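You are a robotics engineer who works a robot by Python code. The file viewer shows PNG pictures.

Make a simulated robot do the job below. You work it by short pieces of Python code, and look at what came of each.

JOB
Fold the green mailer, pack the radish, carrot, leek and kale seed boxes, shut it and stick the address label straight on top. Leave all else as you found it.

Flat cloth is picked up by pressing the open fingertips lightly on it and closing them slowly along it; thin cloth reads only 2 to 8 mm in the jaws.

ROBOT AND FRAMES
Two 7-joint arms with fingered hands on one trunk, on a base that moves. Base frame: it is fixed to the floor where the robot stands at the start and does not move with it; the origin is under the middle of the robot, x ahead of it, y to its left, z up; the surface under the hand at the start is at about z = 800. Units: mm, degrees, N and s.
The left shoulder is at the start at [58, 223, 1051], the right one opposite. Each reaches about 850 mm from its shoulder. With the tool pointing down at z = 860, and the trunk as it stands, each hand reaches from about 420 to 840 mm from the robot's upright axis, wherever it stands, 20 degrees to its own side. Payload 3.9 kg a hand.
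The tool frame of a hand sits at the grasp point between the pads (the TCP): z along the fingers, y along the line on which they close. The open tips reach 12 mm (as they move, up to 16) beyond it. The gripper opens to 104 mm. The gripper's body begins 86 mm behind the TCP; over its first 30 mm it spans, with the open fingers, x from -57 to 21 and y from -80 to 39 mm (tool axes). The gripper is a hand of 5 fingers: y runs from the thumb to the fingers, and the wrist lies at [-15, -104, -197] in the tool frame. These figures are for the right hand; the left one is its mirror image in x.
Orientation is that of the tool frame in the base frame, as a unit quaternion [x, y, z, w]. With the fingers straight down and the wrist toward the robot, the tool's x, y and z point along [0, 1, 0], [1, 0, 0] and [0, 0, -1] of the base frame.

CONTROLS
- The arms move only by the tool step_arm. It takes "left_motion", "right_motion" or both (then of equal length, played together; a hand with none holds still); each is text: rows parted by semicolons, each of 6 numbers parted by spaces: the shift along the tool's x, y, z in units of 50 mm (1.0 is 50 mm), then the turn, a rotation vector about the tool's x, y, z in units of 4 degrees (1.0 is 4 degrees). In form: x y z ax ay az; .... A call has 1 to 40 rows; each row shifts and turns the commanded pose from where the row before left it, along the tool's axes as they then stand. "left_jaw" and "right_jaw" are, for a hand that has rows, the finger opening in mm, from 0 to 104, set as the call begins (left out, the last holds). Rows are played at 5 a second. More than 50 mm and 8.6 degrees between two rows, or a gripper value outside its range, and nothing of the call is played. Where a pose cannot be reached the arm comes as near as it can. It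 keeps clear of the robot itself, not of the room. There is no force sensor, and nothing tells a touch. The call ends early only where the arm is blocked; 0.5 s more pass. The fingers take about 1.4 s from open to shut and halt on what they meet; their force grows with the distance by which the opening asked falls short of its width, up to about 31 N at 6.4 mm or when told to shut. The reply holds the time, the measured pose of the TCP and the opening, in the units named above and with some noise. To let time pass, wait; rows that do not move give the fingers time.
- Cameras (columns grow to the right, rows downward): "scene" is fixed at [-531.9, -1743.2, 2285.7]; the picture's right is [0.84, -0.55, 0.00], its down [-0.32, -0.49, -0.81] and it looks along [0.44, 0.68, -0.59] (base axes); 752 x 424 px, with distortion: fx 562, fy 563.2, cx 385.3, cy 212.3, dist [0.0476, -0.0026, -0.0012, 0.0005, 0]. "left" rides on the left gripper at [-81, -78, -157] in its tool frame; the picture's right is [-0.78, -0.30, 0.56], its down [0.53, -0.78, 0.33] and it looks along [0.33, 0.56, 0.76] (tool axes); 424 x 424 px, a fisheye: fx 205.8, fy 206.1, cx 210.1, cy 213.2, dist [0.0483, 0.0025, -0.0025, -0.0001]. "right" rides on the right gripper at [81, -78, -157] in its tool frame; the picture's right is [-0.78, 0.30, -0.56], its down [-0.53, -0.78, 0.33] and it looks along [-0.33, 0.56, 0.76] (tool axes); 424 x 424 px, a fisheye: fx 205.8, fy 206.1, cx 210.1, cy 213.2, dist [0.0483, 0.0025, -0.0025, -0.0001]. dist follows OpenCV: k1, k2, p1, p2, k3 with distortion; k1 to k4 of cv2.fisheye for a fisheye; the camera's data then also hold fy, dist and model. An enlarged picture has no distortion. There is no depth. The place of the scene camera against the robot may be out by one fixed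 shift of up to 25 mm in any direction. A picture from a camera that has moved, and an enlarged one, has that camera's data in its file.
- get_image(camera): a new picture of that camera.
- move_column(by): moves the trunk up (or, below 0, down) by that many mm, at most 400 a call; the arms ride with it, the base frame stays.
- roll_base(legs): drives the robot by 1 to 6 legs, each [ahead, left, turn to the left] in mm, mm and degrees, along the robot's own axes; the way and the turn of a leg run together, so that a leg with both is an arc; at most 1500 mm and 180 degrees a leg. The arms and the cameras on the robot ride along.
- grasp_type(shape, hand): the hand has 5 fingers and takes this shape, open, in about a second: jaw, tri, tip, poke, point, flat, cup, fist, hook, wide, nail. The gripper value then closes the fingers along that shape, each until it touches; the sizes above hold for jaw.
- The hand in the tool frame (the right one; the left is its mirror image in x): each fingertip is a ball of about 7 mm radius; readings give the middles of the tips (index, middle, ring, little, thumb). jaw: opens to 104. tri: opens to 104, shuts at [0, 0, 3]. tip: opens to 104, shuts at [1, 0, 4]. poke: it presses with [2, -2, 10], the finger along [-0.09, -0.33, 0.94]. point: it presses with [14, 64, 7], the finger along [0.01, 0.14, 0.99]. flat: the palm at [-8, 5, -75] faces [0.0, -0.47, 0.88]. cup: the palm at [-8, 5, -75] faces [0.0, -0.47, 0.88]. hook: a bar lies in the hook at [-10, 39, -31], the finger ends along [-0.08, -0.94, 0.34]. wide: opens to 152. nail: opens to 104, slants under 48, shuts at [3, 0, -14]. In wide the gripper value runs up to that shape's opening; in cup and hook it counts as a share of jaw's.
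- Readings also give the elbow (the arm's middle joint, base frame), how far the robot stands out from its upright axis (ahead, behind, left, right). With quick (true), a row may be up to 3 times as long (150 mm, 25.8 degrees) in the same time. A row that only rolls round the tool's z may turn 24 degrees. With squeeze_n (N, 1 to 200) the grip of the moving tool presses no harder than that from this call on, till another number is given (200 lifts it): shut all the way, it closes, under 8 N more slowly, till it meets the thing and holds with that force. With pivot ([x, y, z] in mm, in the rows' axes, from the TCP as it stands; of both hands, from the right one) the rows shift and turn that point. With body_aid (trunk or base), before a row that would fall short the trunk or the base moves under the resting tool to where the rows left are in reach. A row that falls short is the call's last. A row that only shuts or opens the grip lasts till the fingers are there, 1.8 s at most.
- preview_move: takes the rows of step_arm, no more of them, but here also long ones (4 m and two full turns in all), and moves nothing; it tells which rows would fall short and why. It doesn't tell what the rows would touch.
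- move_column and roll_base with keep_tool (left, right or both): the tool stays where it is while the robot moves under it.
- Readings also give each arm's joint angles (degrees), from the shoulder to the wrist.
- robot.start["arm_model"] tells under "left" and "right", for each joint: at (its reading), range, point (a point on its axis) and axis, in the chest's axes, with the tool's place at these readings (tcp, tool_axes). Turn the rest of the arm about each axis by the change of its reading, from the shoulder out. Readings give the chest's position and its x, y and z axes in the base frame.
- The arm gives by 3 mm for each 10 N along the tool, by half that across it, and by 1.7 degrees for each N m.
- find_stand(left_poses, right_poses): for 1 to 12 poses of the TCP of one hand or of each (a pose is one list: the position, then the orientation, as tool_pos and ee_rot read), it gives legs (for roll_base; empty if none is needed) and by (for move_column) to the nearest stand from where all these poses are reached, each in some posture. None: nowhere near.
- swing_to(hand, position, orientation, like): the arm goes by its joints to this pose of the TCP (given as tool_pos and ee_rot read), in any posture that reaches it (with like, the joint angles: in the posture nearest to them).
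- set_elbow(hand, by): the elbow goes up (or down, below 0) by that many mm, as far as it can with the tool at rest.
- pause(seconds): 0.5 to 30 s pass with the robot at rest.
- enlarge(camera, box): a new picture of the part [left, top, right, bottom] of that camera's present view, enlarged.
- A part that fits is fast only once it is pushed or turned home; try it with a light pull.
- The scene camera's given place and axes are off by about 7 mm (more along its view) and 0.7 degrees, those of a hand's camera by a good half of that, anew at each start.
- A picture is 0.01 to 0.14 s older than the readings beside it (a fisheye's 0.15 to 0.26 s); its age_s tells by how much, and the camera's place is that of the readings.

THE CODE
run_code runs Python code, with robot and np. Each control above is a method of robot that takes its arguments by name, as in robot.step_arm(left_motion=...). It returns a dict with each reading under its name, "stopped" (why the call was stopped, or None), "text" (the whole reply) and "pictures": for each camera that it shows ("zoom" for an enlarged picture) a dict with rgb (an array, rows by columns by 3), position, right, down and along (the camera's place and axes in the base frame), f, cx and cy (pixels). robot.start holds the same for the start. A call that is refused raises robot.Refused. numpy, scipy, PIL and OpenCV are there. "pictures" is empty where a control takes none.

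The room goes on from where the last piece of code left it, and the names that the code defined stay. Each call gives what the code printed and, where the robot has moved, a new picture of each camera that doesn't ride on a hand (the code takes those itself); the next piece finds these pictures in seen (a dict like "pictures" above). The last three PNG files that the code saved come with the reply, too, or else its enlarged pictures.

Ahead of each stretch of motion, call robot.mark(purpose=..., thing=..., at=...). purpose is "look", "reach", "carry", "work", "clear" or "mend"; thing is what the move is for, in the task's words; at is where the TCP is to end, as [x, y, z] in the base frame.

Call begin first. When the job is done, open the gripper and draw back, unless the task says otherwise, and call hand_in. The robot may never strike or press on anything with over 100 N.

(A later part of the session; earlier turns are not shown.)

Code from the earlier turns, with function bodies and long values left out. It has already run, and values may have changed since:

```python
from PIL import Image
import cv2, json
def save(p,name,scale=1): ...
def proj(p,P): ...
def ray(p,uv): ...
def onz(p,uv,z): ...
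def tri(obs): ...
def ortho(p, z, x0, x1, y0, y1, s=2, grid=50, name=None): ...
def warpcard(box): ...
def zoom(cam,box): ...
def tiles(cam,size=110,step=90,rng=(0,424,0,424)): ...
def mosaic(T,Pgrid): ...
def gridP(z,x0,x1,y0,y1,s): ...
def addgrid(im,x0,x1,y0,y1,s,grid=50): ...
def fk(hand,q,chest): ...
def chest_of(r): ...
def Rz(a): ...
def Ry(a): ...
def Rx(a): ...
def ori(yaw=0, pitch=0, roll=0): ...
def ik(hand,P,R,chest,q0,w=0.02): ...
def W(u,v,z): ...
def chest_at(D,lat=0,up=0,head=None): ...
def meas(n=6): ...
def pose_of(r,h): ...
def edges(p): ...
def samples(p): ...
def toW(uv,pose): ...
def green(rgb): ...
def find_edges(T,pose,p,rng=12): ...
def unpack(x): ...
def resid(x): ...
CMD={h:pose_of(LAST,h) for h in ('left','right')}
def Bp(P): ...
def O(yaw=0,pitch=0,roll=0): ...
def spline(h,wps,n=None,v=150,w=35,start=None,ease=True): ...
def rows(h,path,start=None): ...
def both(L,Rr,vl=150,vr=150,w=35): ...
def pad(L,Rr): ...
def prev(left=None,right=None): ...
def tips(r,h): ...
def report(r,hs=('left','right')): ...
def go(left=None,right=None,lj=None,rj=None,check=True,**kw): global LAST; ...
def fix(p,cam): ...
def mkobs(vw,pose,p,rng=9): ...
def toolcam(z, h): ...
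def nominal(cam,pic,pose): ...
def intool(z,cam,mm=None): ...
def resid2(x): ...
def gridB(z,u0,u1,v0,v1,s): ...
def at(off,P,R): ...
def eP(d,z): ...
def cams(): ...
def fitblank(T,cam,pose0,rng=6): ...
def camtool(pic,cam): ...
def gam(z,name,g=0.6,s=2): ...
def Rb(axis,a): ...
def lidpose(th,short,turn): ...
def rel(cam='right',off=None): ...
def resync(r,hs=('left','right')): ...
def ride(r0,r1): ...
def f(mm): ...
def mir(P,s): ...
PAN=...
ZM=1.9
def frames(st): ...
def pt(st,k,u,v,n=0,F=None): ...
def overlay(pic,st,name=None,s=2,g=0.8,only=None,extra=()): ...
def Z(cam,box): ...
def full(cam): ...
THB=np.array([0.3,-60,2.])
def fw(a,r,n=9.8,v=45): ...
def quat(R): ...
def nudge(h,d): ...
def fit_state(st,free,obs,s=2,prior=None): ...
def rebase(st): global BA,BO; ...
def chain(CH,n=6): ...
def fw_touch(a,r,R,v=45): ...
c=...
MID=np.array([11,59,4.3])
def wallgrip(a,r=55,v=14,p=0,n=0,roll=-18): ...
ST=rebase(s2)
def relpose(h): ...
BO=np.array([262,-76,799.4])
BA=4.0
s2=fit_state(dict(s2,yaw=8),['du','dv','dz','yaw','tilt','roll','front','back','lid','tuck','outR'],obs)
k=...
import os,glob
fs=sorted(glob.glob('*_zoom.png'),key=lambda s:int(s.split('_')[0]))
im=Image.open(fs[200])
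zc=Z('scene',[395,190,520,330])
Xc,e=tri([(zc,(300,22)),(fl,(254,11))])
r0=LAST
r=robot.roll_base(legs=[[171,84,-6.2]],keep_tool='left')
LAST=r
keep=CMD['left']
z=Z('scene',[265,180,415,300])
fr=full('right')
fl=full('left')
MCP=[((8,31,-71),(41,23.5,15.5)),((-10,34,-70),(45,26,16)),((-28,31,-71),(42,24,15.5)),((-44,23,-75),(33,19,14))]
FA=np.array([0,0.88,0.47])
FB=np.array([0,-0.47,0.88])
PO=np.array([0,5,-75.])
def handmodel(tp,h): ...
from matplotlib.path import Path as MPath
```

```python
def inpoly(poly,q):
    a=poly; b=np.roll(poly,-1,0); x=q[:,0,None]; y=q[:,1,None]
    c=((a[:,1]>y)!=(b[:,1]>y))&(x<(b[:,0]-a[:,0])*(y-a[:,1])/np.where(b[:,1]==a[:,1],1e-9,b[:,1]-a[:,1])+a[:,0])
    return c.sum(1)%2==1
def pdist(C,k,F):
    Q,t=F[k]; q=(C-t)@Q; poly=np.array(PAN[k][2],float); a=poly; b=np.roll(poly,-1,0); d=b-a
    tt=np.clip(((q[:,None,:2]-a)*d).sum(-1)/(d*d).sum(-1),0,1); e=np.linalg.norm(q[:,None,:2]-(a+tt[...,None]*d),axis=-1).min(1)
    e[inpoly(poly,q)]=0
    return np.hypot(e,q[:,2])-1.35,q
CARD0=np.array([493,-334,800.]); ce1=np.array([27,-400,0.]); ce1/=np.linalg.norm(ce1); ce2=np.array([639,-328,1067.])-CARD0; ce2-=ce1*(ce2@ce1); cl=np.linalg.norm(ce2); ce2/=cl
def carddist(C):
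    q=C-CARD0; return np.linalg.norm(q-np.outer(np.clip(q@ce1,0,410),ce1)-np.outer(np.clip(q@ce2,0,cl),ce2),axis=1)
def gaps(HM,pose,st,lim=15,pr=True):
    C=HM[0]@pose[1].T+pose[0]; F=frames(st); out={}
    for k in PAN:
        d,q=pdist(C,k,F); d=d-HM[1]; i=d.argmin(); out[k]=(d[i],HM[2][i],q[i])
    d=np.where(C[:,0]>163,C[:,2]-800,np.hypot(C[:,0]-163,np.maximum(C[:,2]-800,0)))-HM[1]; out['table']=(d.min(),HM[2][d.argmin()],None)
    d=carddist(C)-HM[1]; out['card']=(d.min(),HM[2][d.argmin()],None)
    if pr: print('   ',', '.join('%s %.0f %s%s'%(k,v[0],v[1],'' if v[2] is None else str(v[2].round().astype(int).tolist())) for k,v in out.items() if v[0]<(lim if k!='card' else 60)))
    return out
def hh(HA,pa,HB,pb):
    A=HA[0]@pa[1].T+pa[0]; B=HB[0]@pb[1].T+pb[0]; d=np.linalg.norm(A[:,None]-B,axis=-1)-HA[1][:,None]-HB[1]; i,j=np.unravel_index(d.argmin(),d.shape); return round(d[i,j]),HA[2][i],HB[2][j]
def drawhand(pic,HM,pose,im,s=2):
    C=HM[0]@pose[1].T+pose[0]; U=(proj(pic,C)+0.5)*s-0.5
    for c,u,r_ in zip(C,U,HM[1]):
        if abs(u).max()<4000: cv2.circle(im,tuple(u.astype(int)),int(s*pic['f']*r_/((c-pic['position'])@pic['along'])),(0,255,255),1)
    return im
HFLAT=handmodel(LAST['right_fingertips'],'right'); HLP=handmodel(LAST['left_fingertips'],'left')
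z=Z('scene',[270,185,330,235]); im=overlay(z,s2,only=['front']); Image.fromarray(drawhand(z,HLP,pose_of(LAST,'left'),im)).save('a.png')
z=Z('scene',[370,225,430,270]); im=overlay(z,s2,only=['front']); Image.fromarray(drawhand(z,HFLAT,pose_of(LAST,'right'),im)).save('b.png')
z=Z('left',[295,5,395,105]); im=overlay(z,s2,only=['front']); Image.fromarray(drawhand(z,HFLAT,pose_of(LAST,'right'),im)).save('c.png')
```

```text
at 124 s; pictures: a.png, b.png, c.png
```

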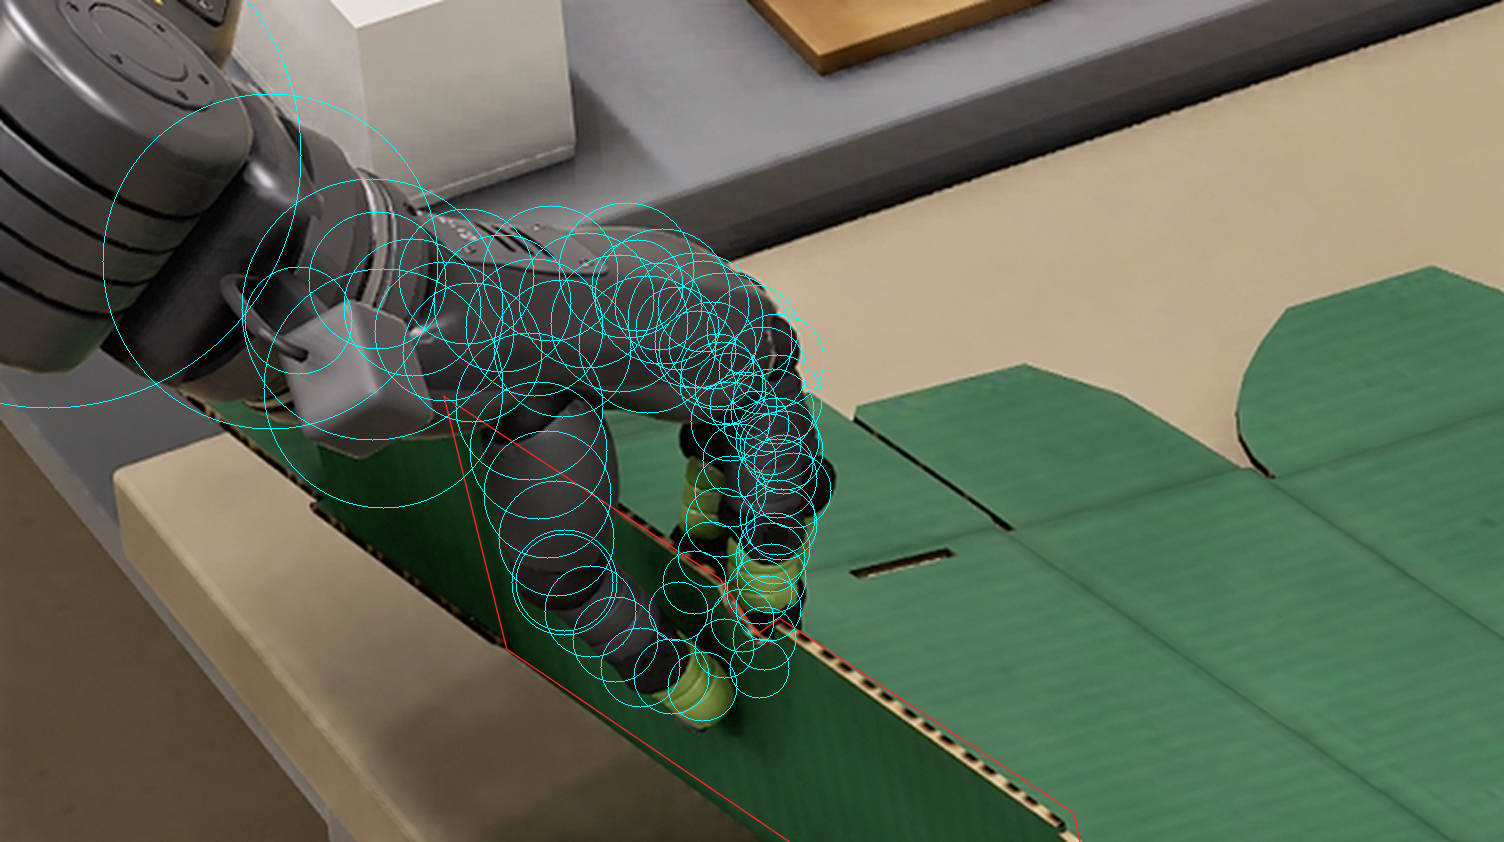

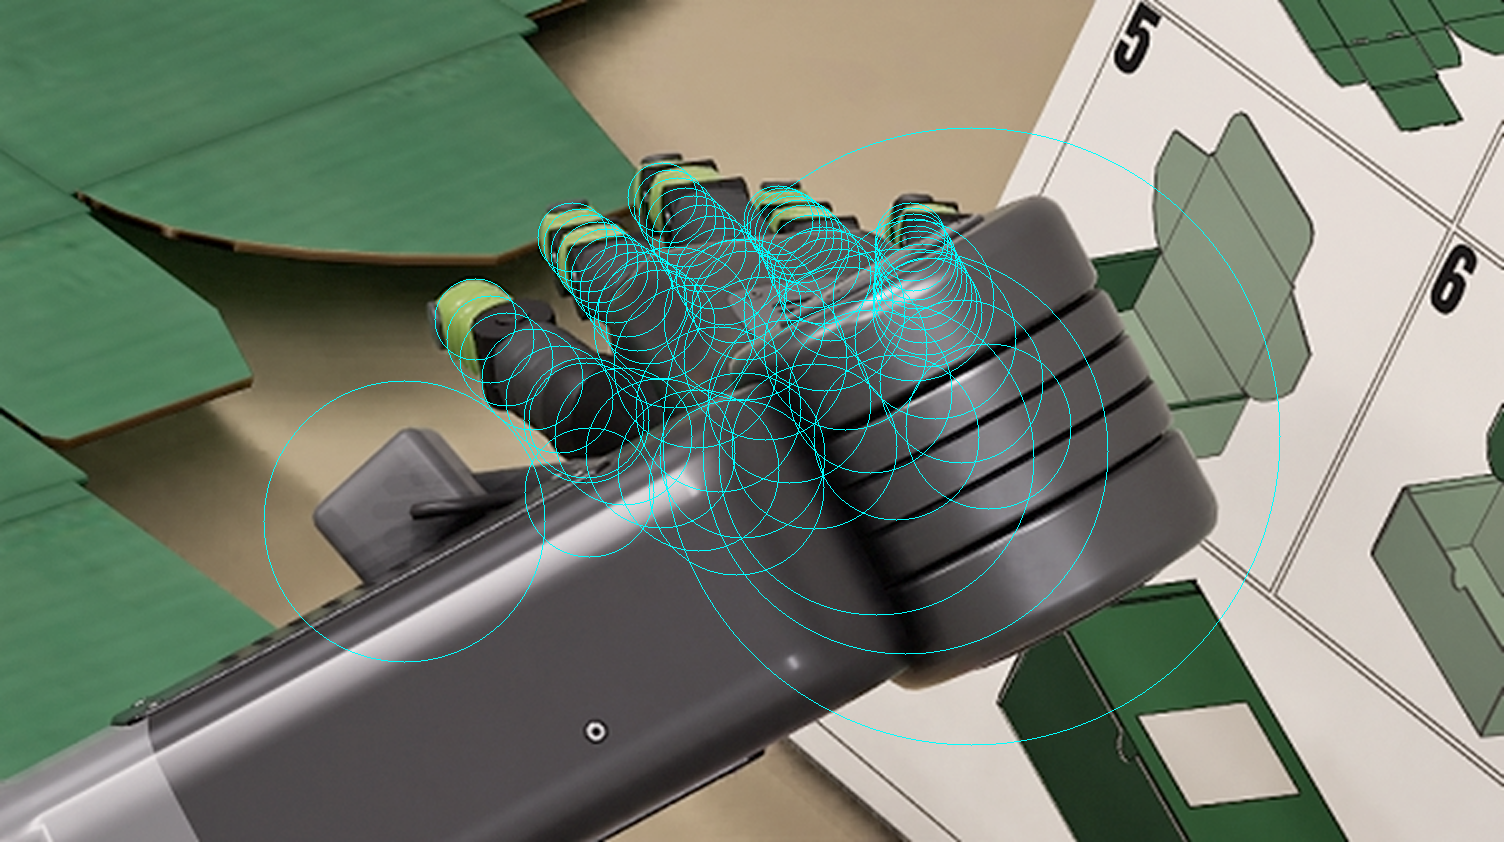

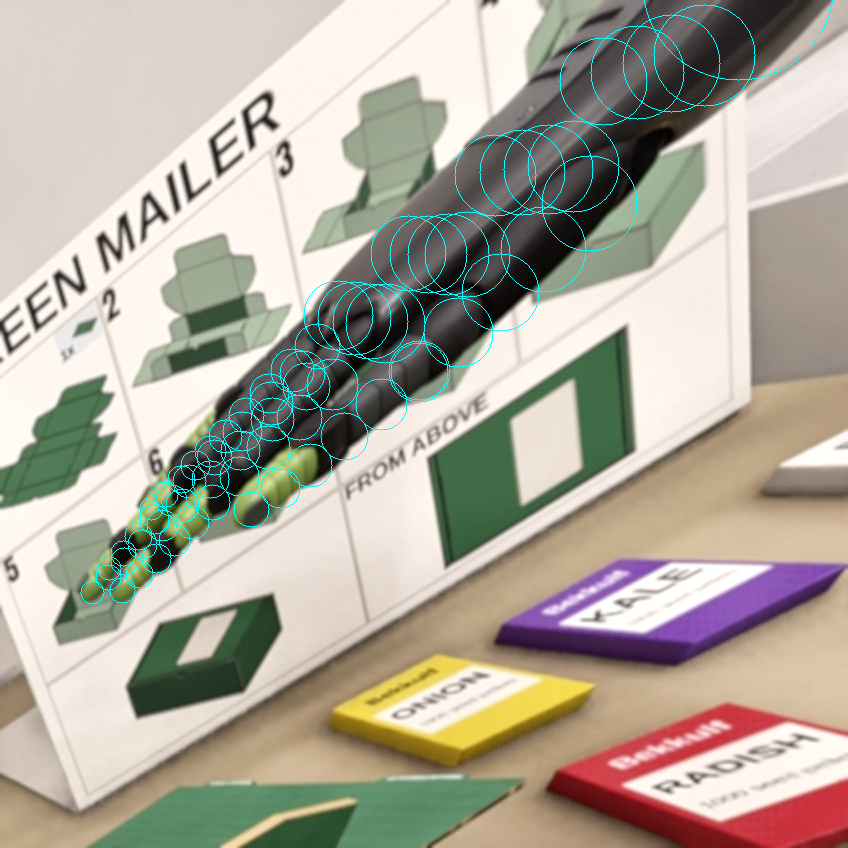

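```python
obs=[(z0:=Z('scene',[265,180,415,300]),'dustL',(276.5,179.2),(750,147)),(z0,'lid',(308,-107.7),(1091,323)),(z0,'ebR',(140,-187.5),(987,460)),(z0,'back',(158,-115.6),(925,387)),(z0,'efR',(-140,-187.5),(688,465),0),(z0,'front',(-158,-115.6),(602,379),0),(z0,'ebL',(84,187.5),(513,205)),(fr,'inR',(-71,-285.2),(90,322)),(fr,'inR',(71,-285.2),(314,395)),(fl,'inR',(-71,-285.2),(829,263))]
s2=fit_state(s2,['du','dv','dz','yaw','tilt','roll'],obs); s2=rebase(s2); print(BO,BA); BO_l,BA_l=BO.copy(),BA
GL=relpose('left'); print(GL[0])
BO=np.array([247,-60,799.4]); BA=0.
FLATST={k:0. for k in ST}; FLATST['front']=79
MIDF=np.array([-10.4,106,-19.]); TB=np.array([[1,0,0],FA/np.linalg.norm(FA),FB/np.linalg.norm(FB)]).T
def flatori(yaw,slope,rho,sg=1):
    # fingers along yaw (90: to the left), sloping down; rho 0: palm down, 90: palm to the robot
    f=np.array([0,sg,0.]); n=np.array([-np.sin(np.radians(rho)),0,-np.cos(np.radians(rho))])
    M=np.array([np.cross(f,n),f,n]).T
    return Rz(BA+sg*(yaw-90))@Rx(-sg*slope)@M@TB.T
def touch(HM,ref,R,st,k,uv,panels,side=-1,n0=90,n1=-10):
    F=frames(st)
    for n in np.arange(n0,n1,-0.5):
        pose=at(ref,pt(st,k,*uv,side*n,F),R); C=HM[0]@R.T+pose[0]
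        if min((pdist(C,q,F)[0]-HM[1]).min() for q in panels)<0: break
    return pose
BW=[]
for th,ph,r_,vv,o in [(22,0,85,-92,(88,8,0)),(32,5,105,-88,(88,8,6)),(44,11,125,-80,(88,8,20)),(56,18,135,-76,(88,9,42)),(70,18,125,-78,(90,10,66)),(85,15,108,-80,(94,12,84)),(100,10,92,-78,(96,14,80)),(115,5,82,-76,(96,16,66)),(130,0,76,-76,(95,18,52))]:
    st=dict(FLATST,back=th,lid=ph); k='lid' if r_>81 else 'back'
    pose=touch(HFLAT,MIDF,flatori(*o),st,k,(77+r_,vv),['back','lid']); BW.append((st,pose))
    print(th,'mid',Bp(pose[0]+pose[1]@MIDF).round(),'wrist',Bp(pose[0]+pose[1]@[-15,-104,-197]).round()); gaps(HFLAT,pose,st,lim=10)
HSH=handmodel([[-6,7,4],[11,7,4],[27,8,0],[42,10,-12],[0,-8,3]],'left')
for P,o in [((-25,-20,14),(-35,10)),((-25,-20,14),(-20,15)),((-30,-20,14),(-20,5)),((-25,-20,14),(-45,20))]:
    pose=(W(*P),O(*o)); print(P,o,hh(HSH,pose,HFLAT,BW[-1][1])); gaps(HSH,pose,BW[-1][0],lim=25); gaps(HSH,pose,BW[-3][0],lim=25)
```

```text
{'du': -0.1, 'dv': 10.5, 'dz': 61.2, 'yaw': 6.8, 'tilt': 14.6, 'roll': 0.1} res [ 1.1 -0.3 -0.4  1.2 -0.6 -3.8 -0.3  2.2 -0.2 -1.1 -2.3 -0.4 -0.8 -0.3
 -0.6  1.4  1.2  2.7 -0.6 -0.1]
[261.20796335 -65.57825785 799.4       ] 10.846419675002906
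[-71.95607621  18.25634554 151.14038765]
22 mid [163. -92.  15.] wrist [ 159. -350.  110.]
    back -0 index2[144, -117, -9], lid 7 middle2[164, -116, -14], ebR -10 index1[147, -150, 1], dustR -0 middle1[165, -133, -10], table 5 ring3
32 mid [180. -88.  39.] wrist [ 182. -347.  133.]
    back 3 index2[169, -113, -6], lid -0 index2[169, -113, -7], ebR 5 thumb2[153, -171, 16], dustR -9 index1[175, -146, 0], card 58 palm
44 mid [187. -80.  76.] wrist [ 202. -340.  166.]
    lid -0 index2[201, -112, -8], dustR -15 palm[222, -181, 1]
56 mid [166. -76. 113.] wrist [ 199. -337.  195.]
    lid -0 index2[227, -107, -9], dustR -5 palm[249, -176, -12]
70 mid [126. -78. 121.] wrist [ 181. -340.  187.]
    lid -0 index3[222, -86, -8], dustR -12 thumb1[254, -179, -2]
85 mid [ 91. -80. 111.] wrist [ 168. -338.  169.]
    back 3 ring3[168, -95, -6], lid -0 ring3[166, -95, -8], ebR 6 little3[152, -123, -15], dustR 3 ring3[167, -102, -11]
100 mid [ 70. -78.  96.] wrist [ 155. -330.  167.]
    back -0 ring3[152, -94, -8], lid 2 ring3[150, -94, -7], ebR 7 little3[135, -122, -16], dustR 7 ring2[153, -107, -14]
115 mid [ 50. -76.  81.] wrist [ 132. -322.  174.]
    back -0 ring3[141, -91, -8], lid 1 middle3[159, -76, -10], ebR 9 little3[124, -119, -17]
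130 mid [ 35. -76.  66.] wrist [ 105. -317.  180.]
    back -0 ring3[134, -91, -8], lid 1 index3[176, -83, -10], ebR 10 little3[116, -118, -18], dustR 10 index2[178, -97, -16]
(-25, -20, 14) (-35, 10) (40, 'index1', 'index3')
    base -2 thumb3[-31, -16, 8], front 13 thumb1[-146, 0, 29], back 3 little1[162, 6, 12], lid -15 palm[206, -5, 3], tuck -21 wristjoint[353, 71, 36], dustL 16 wristjoint[353, 71, 36], table 1 thumb3
    base -2 thumb3[-31, -16, 8], front 13 thumb1[-146, 0, 29], table 1 thumb3
(-25, -20, 14) (-20, 15) (45, 'index1', 'index3')
    base -3 thumb3[-32, -18, 7], front 3 thumb1[-156, -8, 20], back 9 ring1[168, -2, 17], lid -11 palm[209, 18, 6], tuck 13 wristjoint[365, 46, 70], table 0 thumb3
    base -3 thumb3[-32, -18, 7], front 3 thumb1[-156, -8, 20], table 0 thumb3
(-30, -20, 14) (-20, 5) (38, 'index1', 'index3')
    base -1 thumb3[-37, -17, 8], front 8 thumb1[-126, -10, 22], back 8 ring1[172, -4, 13], lid -17 palm[203, 13, 0], tuck -20 wristjoint[368, 35, 37], table 1 thumb3
    base -1 thumb3[-37, -17, 8], front 8 thumb1[-126, -10, 22], table 1 thumb3
(-25, -20, 14) (-45, 20) (42, 'middle1', 'middle3')
    base -3 thumb3[-30, -15, 7], front 4 wrist[-185, 52, 22], back 4 little1[165, 5, 12], lid -17 palm[203, 15, -1], tuck -2 wristjoint[335, 107, 56], dustL 8 wristjoint[335, 107, 56], table -1 thumb3
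    base -3 thumb3[-30, -15, 7], front 4 wrist[-185, 52, 22], table -1 thumb3
at 124 s; pictures: 676_zoom.png
```

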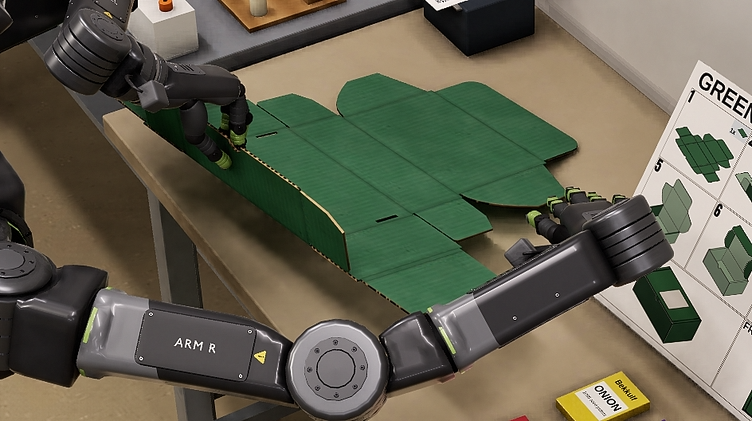

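```python
nudge('right',(-1.3,3,0))
Lt=(W(-75,GL[0][1],156),Rz(BA)@Ry(-4)@GL[1])
sl=dict(s2,du=-3,dz=64,tilt=15)
Rpre=[at(MIDF,W(172,-262,85),flatori(75,14,0)),at(MIDF,W(172,-222,22),flatori(79,9,0))]
Rin=[at(MIDF,W(170,-160,14),flatori(84,8,0)),at(MIDF,W(165,-92,14),flatori(88,8,0))]
L,Rr=both([Lt],Rpre,vl=30,vr=[100,80],w=12)
R2=spline('right',Rin,start=Rr[-1],v=70)
for p_ in (Rr+R2)[::2]: print(Bp(p_[0]+p_[1]@MIDF).round(),end=''); gaps(HFLAT,p_,sl,lim=14)
prev(L,Rr+R2)
prev(right=spline('right',Rpre+Rin+[b[1] for b in BW],n=40))
```

```text
[ 213. -274.  151.]    
[ 190. -270.  121.]    
[ 173. -263.   90.]    
[ 170. -255.   65.]    
[ 169. -241.   42.]    card 52 little3
[ 171. -225.   24.]    card 40 little3
[ 172. -219.   21.]    table 11 ring3, card 39 little3
[ 172. -196.   17.]    table 7 ring3, card 45 little2
[ 171. -170.   14.]    table 4 ring3, card 51 little1
[ 169. -144.   14.]    dustR 9 little3[220, -183, -17], table 4 ring3, card 58 palm
[ 167. -118.   14.]    ebR 9 index1[152, -195, -16], dustR 2 little2[214, -175, -12], table 4 ring3, card 59 palm
[165. -95.  14.]    ebR -3 palm[149, -197, -6], dustR -4 little1[208, -171, -7], inR 7 cam[61, -317, 17], table 4 ring3
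24 rows: every row is in reach
40 rows: every row is in reach
at 124 s; pictures: scene
```

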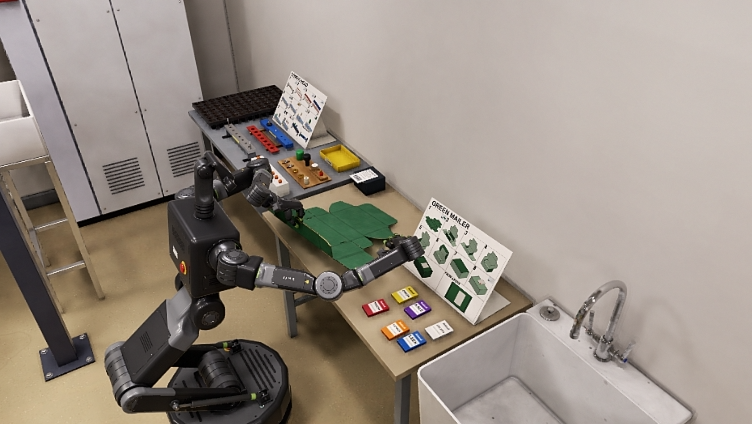

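```python
import inspect
print(len(L),len(Rr), L[-1], Rr[-1])
print(Lt, Rpre, Rin)
for b in BW: print(b[0]['back'], b[1][0].round(), )
p=Z('scene',[265,180,415,300]); save(p,'a.png') if 'name' in inspect.signature(save).parameters else None
print(PAN)
p0=full('scene'); Image.fromarray(p0['rgb']).resize((1504,848)).save('b.png')
```

```text
12 12 (array([172.        , -41.74365446, 955.4       ]), array([[ 0.15125783,  0.96329042,  0.22179414],
       [ 0.98032579, -0.11739736, -0.15867956],
       [-0.12681645,  0.24143204, -0.96209571]])) (array([ 390.86615898, -372.23129692,  768.75059312]), array([[-9.81627183e-01,  1.80297919e-01,  6.24558488e-02],
       [ 1.90808995e-01,  9.27552384e-01,  3.21307488e-01],
       [-3.46944695e-18,  3.27321302e-01, -9.44913099e-01]]))
(array([172.        , -41.74365446, 955.4       ]), array([[ 0.15125783,  0.96329042,  0.22179414],
       [ 0.98032579, -0.11739736, -0.15867956],
       [-0.12681645,  0.24143204, -0.96209571]])) [(array([ 383.54535375, -414.13602679,  840.13849723]), array([[-0.96592583,  0.25101445,  0.06307967],
       [ 0.25881905,  0.93679867,  0.23541655],
       [ 0.        ,  0.24372114, -0.96984535]])), (array([ 390.86615898, -372.23129692,  768.75059312]), array([[-0.98162718,  0.18029792,  0.06245585],
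       [ 0.190809  ,  0.92755238,  0.32130749],
       [ 0.        ,  0.3273213 , -0.9449131 ]]))] [(array([ 396.93493492, -311.41191077,  759.11910343]), array([[-0.9945219 ,  0.09815815,  0.03593296],
       [ 0.10452846,  0.93391239,  0.34187929],
       [ 0.        ,  0.34376246, -0.93905664]])), (array([ 398.36038496, -244.58890414,  759.11910343]), array([[-0.99939083,  0.0327726 ,  0.01199714],
       [ 0.0348995 ,  0.93848459,  0.34355305],
       [ 0.        ,  0.34376246, -0.93905664]]))]
22 [ 397. -245.  760.]
32 [ 406. -240.  786.]
44 [ 398. -231.  828.]
56 [ 357. -224.  883.]
70 [ 308. -224.  918.]
85 [ 277. -227.  932.]
100 [ 259. -227.  915.]
115 [ 242. -228.  887.]
130 [ 231. -231.  860.]
{'base': (None, None, [(-77, -118.7), (77, -118.7), (77, 118.7), (-77, 118.7)]), 'front': ('base', ((-77, 0), (0, 1)), [(-77, -115.6), (-158, -115.6), (-158, -11), (-147, 0), (-158, 11), (-158, 115.6), (-77, 115.6)]), 'back': ('base', ((77, 0), (0, -1)), [(77, -115.6), (158, -115.6), (158, 115.6), (77, 115.6)]), 'lid': ('back', ((158, 0), (0, -1)), [(158, -107.7), (308, -107.7), (308, 107.7), (158, 107.7)]), 'tuck': ('lid', ((308, 0), (0, -1)), [(308, -102.6), (360, -102.6), (376, -96), (382.5, -80), (382.5, 80), (376, 96), (360, 102.6), (308, 102.6)]), 'ebL': ('back', ((0, 115.6), (1, 0)), [(80, 115.6), (80, 183), (84, 187.5), (140, 187.5), (153, 162), (156, 115.6)]), 'efL': ('front', ((0, 115.6), (1, 0)), [(-80, 115.6), (-80, 183), (-84, 187.5), (-140, 187.5), (-153, 162), (-156, 115.6)]), 'dustL': ('lid', ((0, 107.7), (1, 0)), [(161, 107.7), (164, 125), (175, 143), (196, 162), (224, 179.2), (276.5, 179.2), (301, 107.7)]), 'outL': ('base', ((0, 118.7), (1, 0)), [(-78, 118.7), (-78, 199.7), (78, 199.7), (78, 118.7)]), 'topL': ('outL', ((0, 199.7), (1, 0)), [(-74, 199.7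), (-74, 207), (74, 207), (74, 199.7)]), 'inL': ('topL', ((0, 207), (1, 0)), [(-74, 207), (-71, 285.2), (-54, 285.2), (-52, 288.5), (-29, 288.5), (-27, 285.2), (27, 285.2), (29, 288.5), (52, 288.5), (54, 285.2), (71, 285.2), (74, 207)]), 'ebR': ('back', ((0, -115.6), (-1, 0)), [(80, -115.6), (80, -183), (84, -187.5), (140, -187.5), (153, -162), (156, -115.6)]), 'efR': ('front', ((0, -115.6), (-1, 0)), [(-80, -115.6), (-80, -183), (-84, -187.5), (-140, -187.5), (-153, -162), (-156, -115.6)]), 'dustR': ('lid', ((0, -107.7), (-1, 0)), [(161, -107.7), (164, -125), (175, -143), (196, -162), (224, -179.2), (276.5, -179.2), (301, -107.7)]), 'outR': ('base', ((0, -118.7), (-1, 0)), [(-78, -118.7), (-78, -199.7), (78, -199.7), (78, -118.7)]), 'topR': ('outR', ((0, -199.7), (-1, 0)), [(-74, -199.7), (-74, -207), (74, -207), (74, -199.7)]), 'inR': ('topR', ((0, -207), (-1, 0)), [(-74, -207), (-71, -285.2), (-54, -285.2), (-52, -288.5), (-29, -288.5), (-27, -285.2), (27, -285.2), (29, -288.5), (52, -288.5), (54, -285.2), (71, -285.2), (74, -207)])}
at 124 s; pictures: a.png, b.png
```

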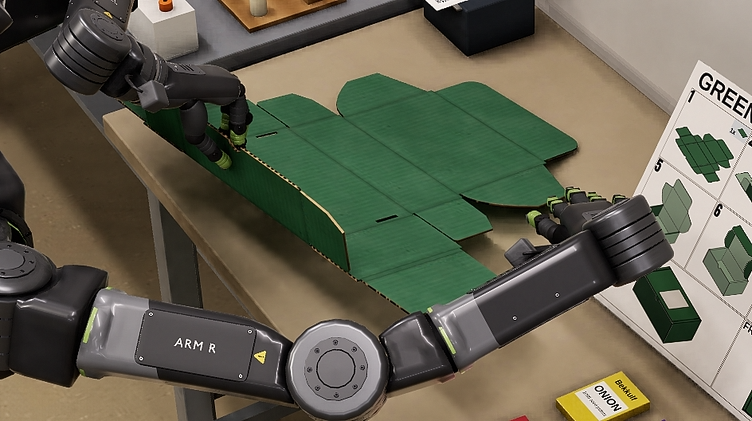

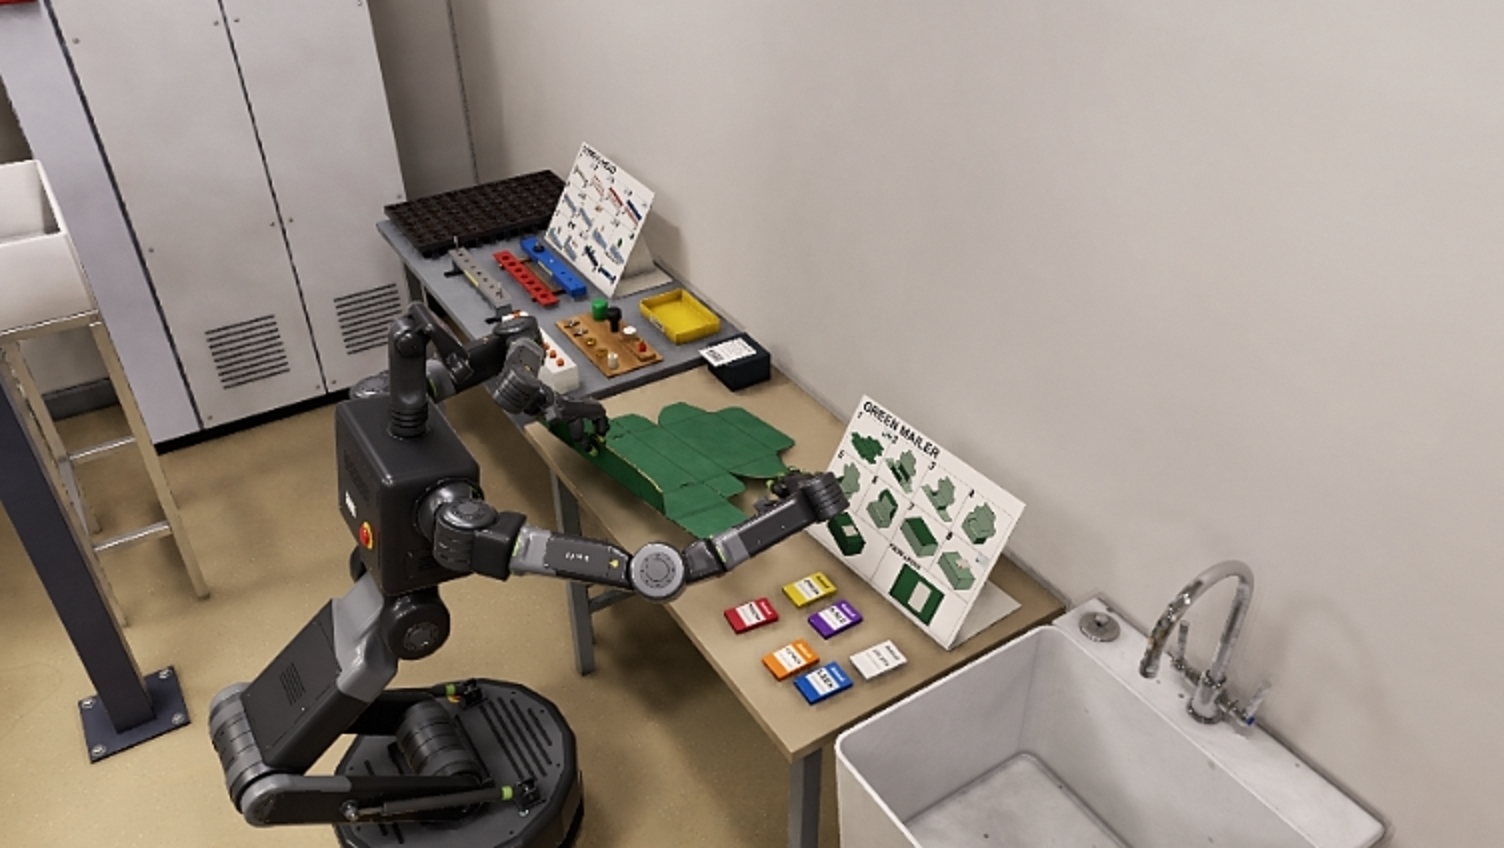

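```python
robot.mark(purpose='reach',thing='back wall of the green mailer',at=[float(x) for x in Rr[-1][0]])
r=go(L,Rr)
print(tips(r,'right').round())
ps=Z('scene',[265,180,415,300]); pr=full('right'); pl=full('left')
overlay(ps,sl,'a.png'); overlay(pr,sl,'b.png'); overlay(pl,sl,'c.png')
```

```text
12 rows: every row is in reach
t 127.1 stopped: None
left B [-76.8  18.6 156. ] err [-1.8  0.3  0. ] [0.1 0.2 0.3] w 0.2 idx [-75.   12.7 153.9] thumb [-86.6  19.5 150.5] q [112  27 -82 141  56 -98 106] elb [ 136.  301. 1115.]
    tips [[-5.3, 1.9, 3.3], [11.2, 1.0, 4.5], [26.5, -1.2, -0.5], [43.0, 41.3, -11.7], [0.1, -10.9, 3.0]]
right B [ 145.1 -309.9  -28.7] err [1.2 2.3 1.9] [ 0.2 -0.4 -0.5] w 0.1 idx [ 149.3 -228.6   23.3] thumb [ 113.5 -265.    34.4] q [ 68  40 -38  44 108 -88 -86] elb [  72. -478.  927.]
    tips [[11.7, 93.2, -22.4], [-10.4, 106.0, -19.0], [-32.6, 96.2, -21.0], [-54.8, 74.8, -35.4], [39.5, 56.6, -47.3]]
[[ 396. -289.  823.]
 [ 421. -280.  824.]
 [ 440. -294.  823.]
 [ 457. -323.  829.]
 [ 360. -325.  834.]]
at 127 s; pictures: scene, a.png, b.png, c.png
```

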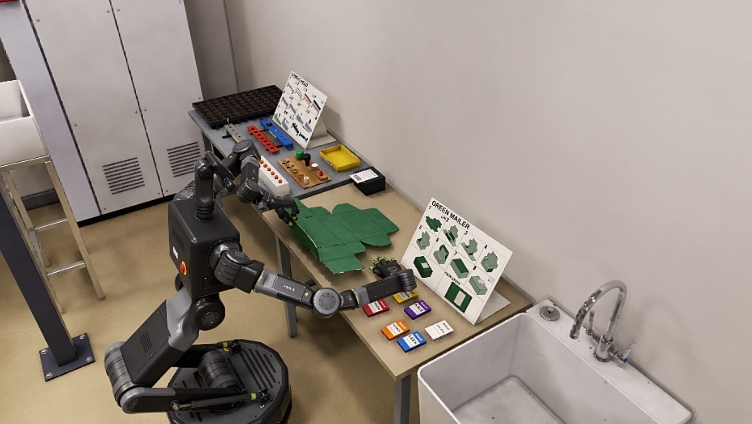

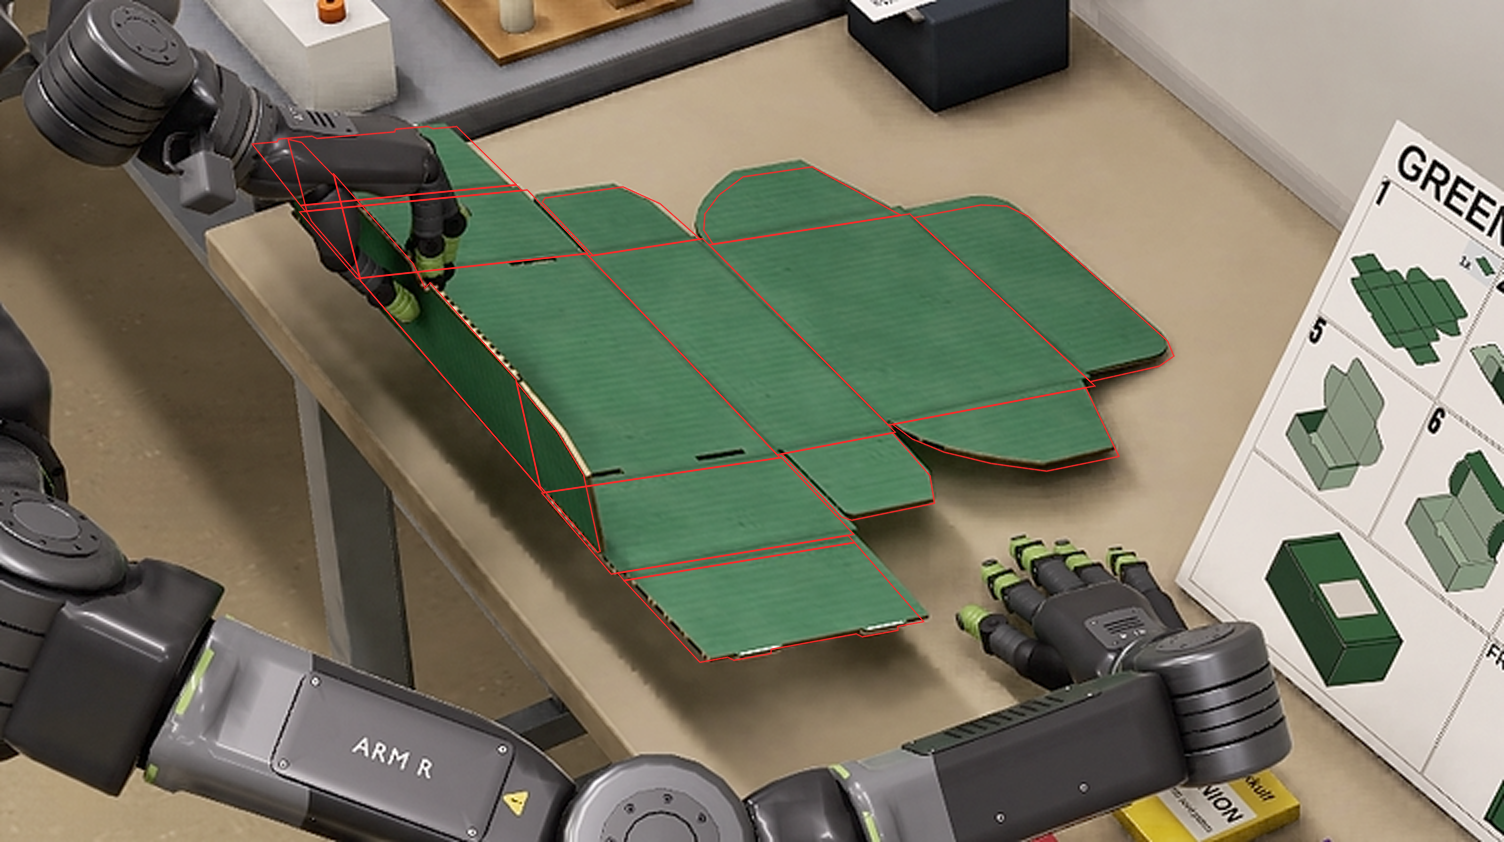

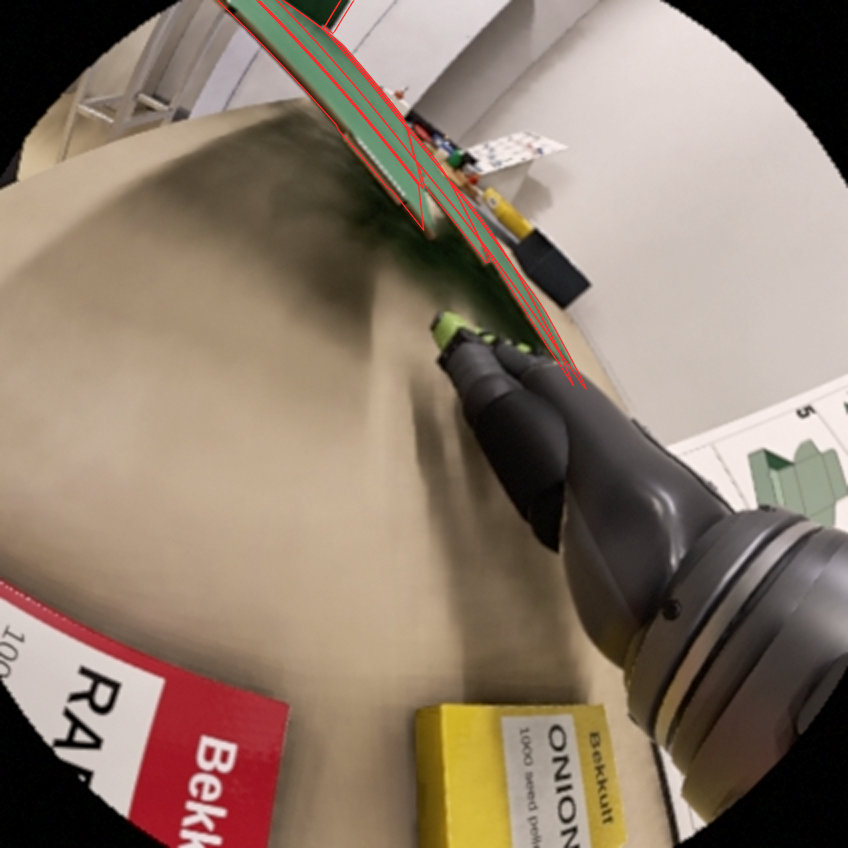

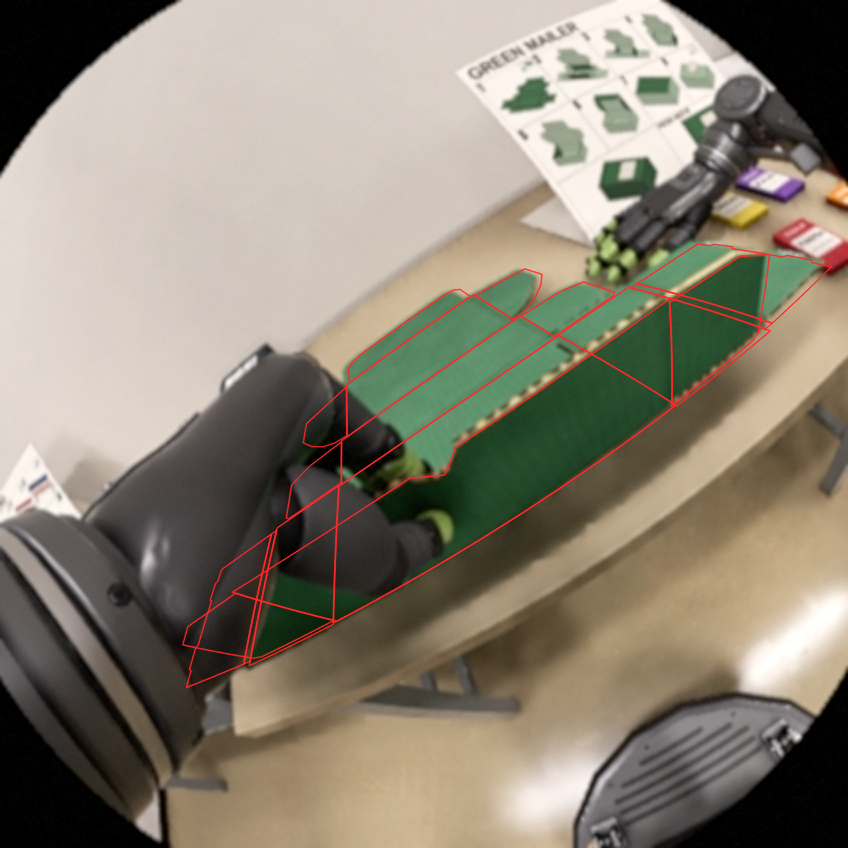

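```python
R2=spline('right',Rin,v=120)
for p_ in R2: gaps(HFLAT,p_,sl)
print(prev(None,R2))
print('--- BW')
for st_,po in BW:
    print({k:round(v,1) for k,v in st_.items() if abs(v)>0.01}, po[0].round(), Bp(po[0]+po[1]@MIDF).round())
    gaps(HFLAT,po,st_)
print(MIDF, THB, MID, ZM)
```

```text
table 10 ring3, card 41 little3
    table 6 ring3, card 46 little2
    table 4 ring3, card 52 little1
    dustR 9 little3[220, -185, -17], table 4 ring3, card 58 palm
    ebR 11 index1[153, -191, -19], dustR 4 little2[214, -181, -12], table 4 ring3, card 59 palm
    ebR 2 palm[149, -203, -6], dustR -1 little1[210, -169, -9], inR 12 cam[60, -323, 16], table 4 ring3
    ebR -5 palm[149, -194, -6], dustR -4 little1[208, -167, -7], inR 5 cam[61, -315, 17], table 4 ring3
7 rows: every row is in reach
True
--- BW
{'front': 79, 'back': 22} [ 397. -245.  760.] [163. -92.  15.]
    back -0 index2[144, -117, -9], lid 7 middle2[164, -116, -14], ebR -10 index1[147, -150, 1], dustR -0 middle1[165, -133, -10], table 5 ring3
{'front': 79, 'back': 32, 'lid': 5} [ 406. -240.  786.] [180. -88.  39.]
    back 3 index2[169, -113, -6], lid -0 index2[169, -113, -7], ebR 5 thumb2[153, -171, 16], dustR -9 index1[175, -146, 0], card 58 palm
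{'front': 79, 'back': 44, 'lid': 11} [ 398. -231.  828.] [187. -80.  76.]
    lid -0 index2[201, -112, -8], dustR -15 palm[222, -181, 1]
{'front': 79, 'back': 56, 'lid': 18} [ 357. -224.  883.] [166. -76. 113.]
    lid -0 index2[227, -107, -9], dustR -5 palm[249, -176, -12]
{'front': 79, 'back': 70, 'lid': 18} [ 308. -224.  918.] [126. -78. 121.]
    lid -0 index3[222, -86, -8], dustR -12 thumb1[254, -179, -2]
{'front': 79, 'back': 85, 'lid': 15} [ 277. -227.  932.] [ 91. -80. 111.]
    back 3 ring3[168, -95, -6], lid -0 ring3[166, -95, -8], ebR 6 little3[152, -123, -15], dustR 3 ring3[167, -102, -11]
{'front': 79, 'back': 100, 'lid': 10} [ 259. -227.  915.] [ 70. -78.  96.]
    back -0 ring3[152, -94, -8], lid 2 ring3[150, -94, -7], ebR 7 little3[135, -122, -16], dustR 7 ring2[153, -107, -14]
{'front': 79, 'back': 115, 'lid': 5} [ 242. -228.  887.] [ 50. -76.  81.]
    back -0 ring3[141, -91, -8], lid 1 middle3[159, -76, -10], ebR 9 little3[124, -119, -17], dustR 10 middle2[163, -99, -18]
{'front': 79, 'back': 130} [ 231. -231.  860.] [ 35. -76.  66.]
    back -0 ring3[134, -91, -8], lid 1 index3[176, -83, -10], ebR 10 little3[116, -118, -18], dustR 10 index2[178, -97, -16]
[-10.4 106.  -19. ] [  0.3 -60.    2. ] [11.  59.   4.3] 1.9
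at 127 s; pictures: scene
```

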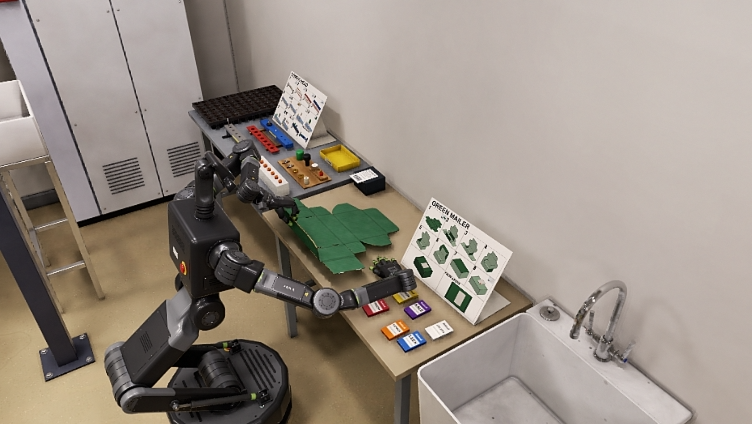

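```python
def carry_pose(pose,st0,st1,k):
    Q0,t0=frames(st0)[k]; Q1,t1=frames(st1)[k]; D=Q1@Q0.T
    return (D@(pose[0]-t0)+t1, D@pose[1])
sd=dict(sl); sd.update(tilt=-7,front=76,back=2,du=-1,dz=154*np.sin(np.radians(7))+0.5,roll=0)
print(Bp(pt(sd,'base',-77,0,0)), Bp(pt(sd,'base',77,0,0)))
Ld=carry_pose(CMD['left'],sl,sd,'front'); print(Bp(Ld[0]), Ld[1].round(2))
gaps(HFLAT,Rin[-1],sd)
Lp=(W(-28,-45,14),O(-20,15))
sb=dict(FLATST); sb.update(front=79)
for a in (22,56,85,100,115,130):
    sb['back']=a; print(a); gaps(HSH,Lp,sb)
for st_,po in BW: print(hh(HSH,Lp,HFLAT,po))
Ll=spline('left',[Ld],v=110); print(prev(Ll,None))
```

```text
[-76.85210735   0.           2.4       ] [76.          0.         21.16787888]
[-89.78668562  18.37272284  50.90505454] [[ 0.18  0.87  0.46]
 [ 0.98 -0.12 -0.16]
 [-0.09  0.48 -0.87]]
    back 4 index2[143, -117, -14], lid 7 middle2[164, -116, -14], ebR -11 thumb2[122, -187, -1], dustR -2 ring1[183, -150, -9], table 4 ring3
22
    base -3 thumb3[-35, -43, 7], front -0 thumb1[-157, -33, 17], table 0 thumb3
56
    base -3 thumb3[-35, -43, 7], front -0 thumb1[-157, -33, 17], table 0 thumb3
85
    base -3 thumb3[-35, -43, 7], front -0 thumb1[-157, -33, 17], table 0 thumb3
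100
    base -3 thumb3[-35, -43, 7], front -0 thumb1[-157, -33, 17], table 0 thumb3
115
    base -3 thumb3[-35, -43, 7], front -0 thumb1[-157, -33, 17], table 0 thumb3
130
    base -3 thumb3[-35, -43, 7], front -0 thumb1[-157, -33, 17], back 12 ring1[170, -27, 19], lid -9 palm[211, -7, 9], table 0 thumb3
(133, 'middle1', 'thumb3')
(141, 'middle1', 'thumb3')
(153, 'middle1', 'thumb3')
(150, 'middle1', 'index3')
(125, 'middle1', 'index3')
(93, 'middle1', 'middle3')
(69, 'middle1', 'middle3')
(48, 'middle1', 'middle3')
(30, 'index1', 'index3')
6 rows: left hand would fall short: row 2, 3, 4, 5, 6 (row 2: joint 4 at its end (1 is at the shoulder); short by 8.0 mm and 1.0 degrees; the last pose is in reach with the trunk moved by 50.0 mm; with body_aid the robot looks for a place from which the rows are in reach)
False
at 127 s; pictures: scene
```

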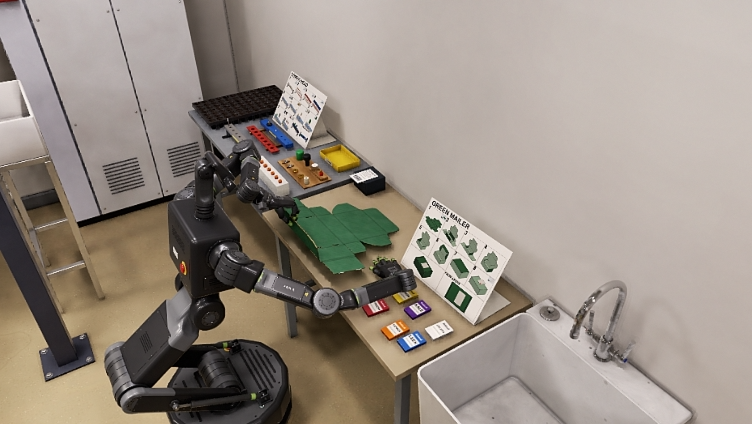

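```python
for fr,du in ((91,0),(91,5),(88,5),(85,8)):
    sd.update(front=fr,du=du); Ld=carry_pose(CMD['left'],sl,sd,'front'); print(fr,du,Bp(Ld[0]).round(),Ld[1][:,2].round(2))
    Ll=spline('left',[Ld],v=110); prev(Ll,None)
sd.update(front=91,du=2); Ld=carry_pose(CMD['left'],sl,sd,'front')
Lu=(Ld[0]+[12,-5,52],Ld[1]); La=(W(-20,-35,92),O(-15,10)); Lp=(W(-20,-45,14),O(-20,12))
X=spline('left',[Ld],v=110)+spline('left',[Lu,La,Lp],v=150,start=Ld); prev(X,None)
```

```text
91 0 [-76.  18.  53.] [ 0.22 -0.16 -0.96]
6 rows: every row is in reach
91 5 [-71.  18.  53.] [ 0.22 -0.16 -0.96]
6 rows: every row is in reach
88 5 [-73.  18.  53.] [ 0.27 -0.16 -0.95]
6 rows: every row is in reach
85 8 [-73.  18.  52.] [ 0.32 -0.16 -0.94]
6 rows: every row is in reach
14 rows: every row is in reach
at 127 s; pictures: scene
```

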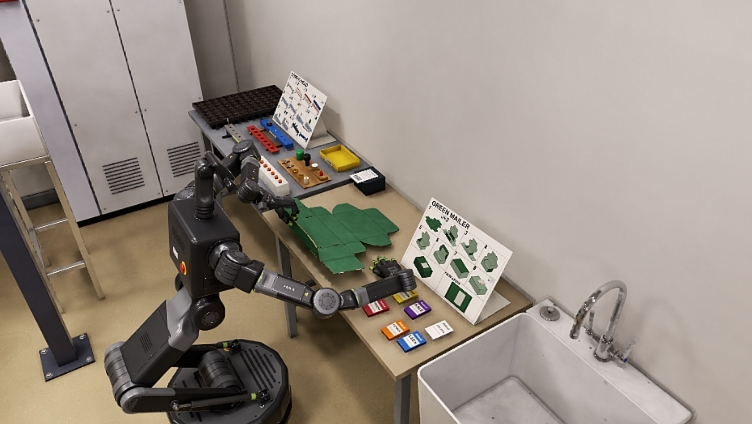

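```python
sd.update(front=88,du=5); Ld=carry_pose(CMD['left'],sl,sd,'front')
Rin2=[Rin[0],(Rin[1][0]+[3,-3,0],Rin[1][1])]
R2=spline('right',Rin2,v=120)
Ll=[CMD['left']]*(len(R2)-1)+spline('left',[Ld],v=100)
robot.mark(purpose='reach',thing='back wall of the green mailer',at=[float(x) for x in R2[-1][0]])
r=go(Ll,R2)
ps=Z('scene',[265,180,415,300]); pr=full('right'); pl=full('left')
overlay(ps,sd,'a.png'); overlay(pr,sd,'b.png'); overlay(pl,sd,'c.png')
```

```text
13 rows: every row is in reach
t 130.3 stopped: None
left B [-75.1  19.7  53. ] err [-1.7  1.3  0.5] [0.2 0.1 0.3] w 0.2 idx [-75.8  11.3  51.1] thumb [-86.   20.2  47.2] q [  99   26 -100  144   29  -98  112] elb [ 146.  290. 1044.]
    tips [[-8.1, -0.3, 2.9], [11.3, 0.7, 3.3], [26.4, 0.9, -1.5], [43.0, 41.3, -11.7], [-0.5, -12.1, 2.5]]
right B [ 157.4 -185.   -37.9] err [3.  2.6 2.4] [ 0.3 -0.  -0.4] w 0.1 idx [ 149.1 -103.2   14.2] thumb [ 119.5 -146.8   26.1] q [ 70  28 -41  44 105 -85 -85] elb [ 108. -421.  916.]
    tips [[11.8, 94.4, -20.5], [-10.4, 106.0, -19.0], [-33.3, 97.8, -23.8], [-54.8, 74.8, -35.4], [39.5, 56.6, -47.3]]
at 130 s; pictures: scene, a.png, b.png, c.png
```

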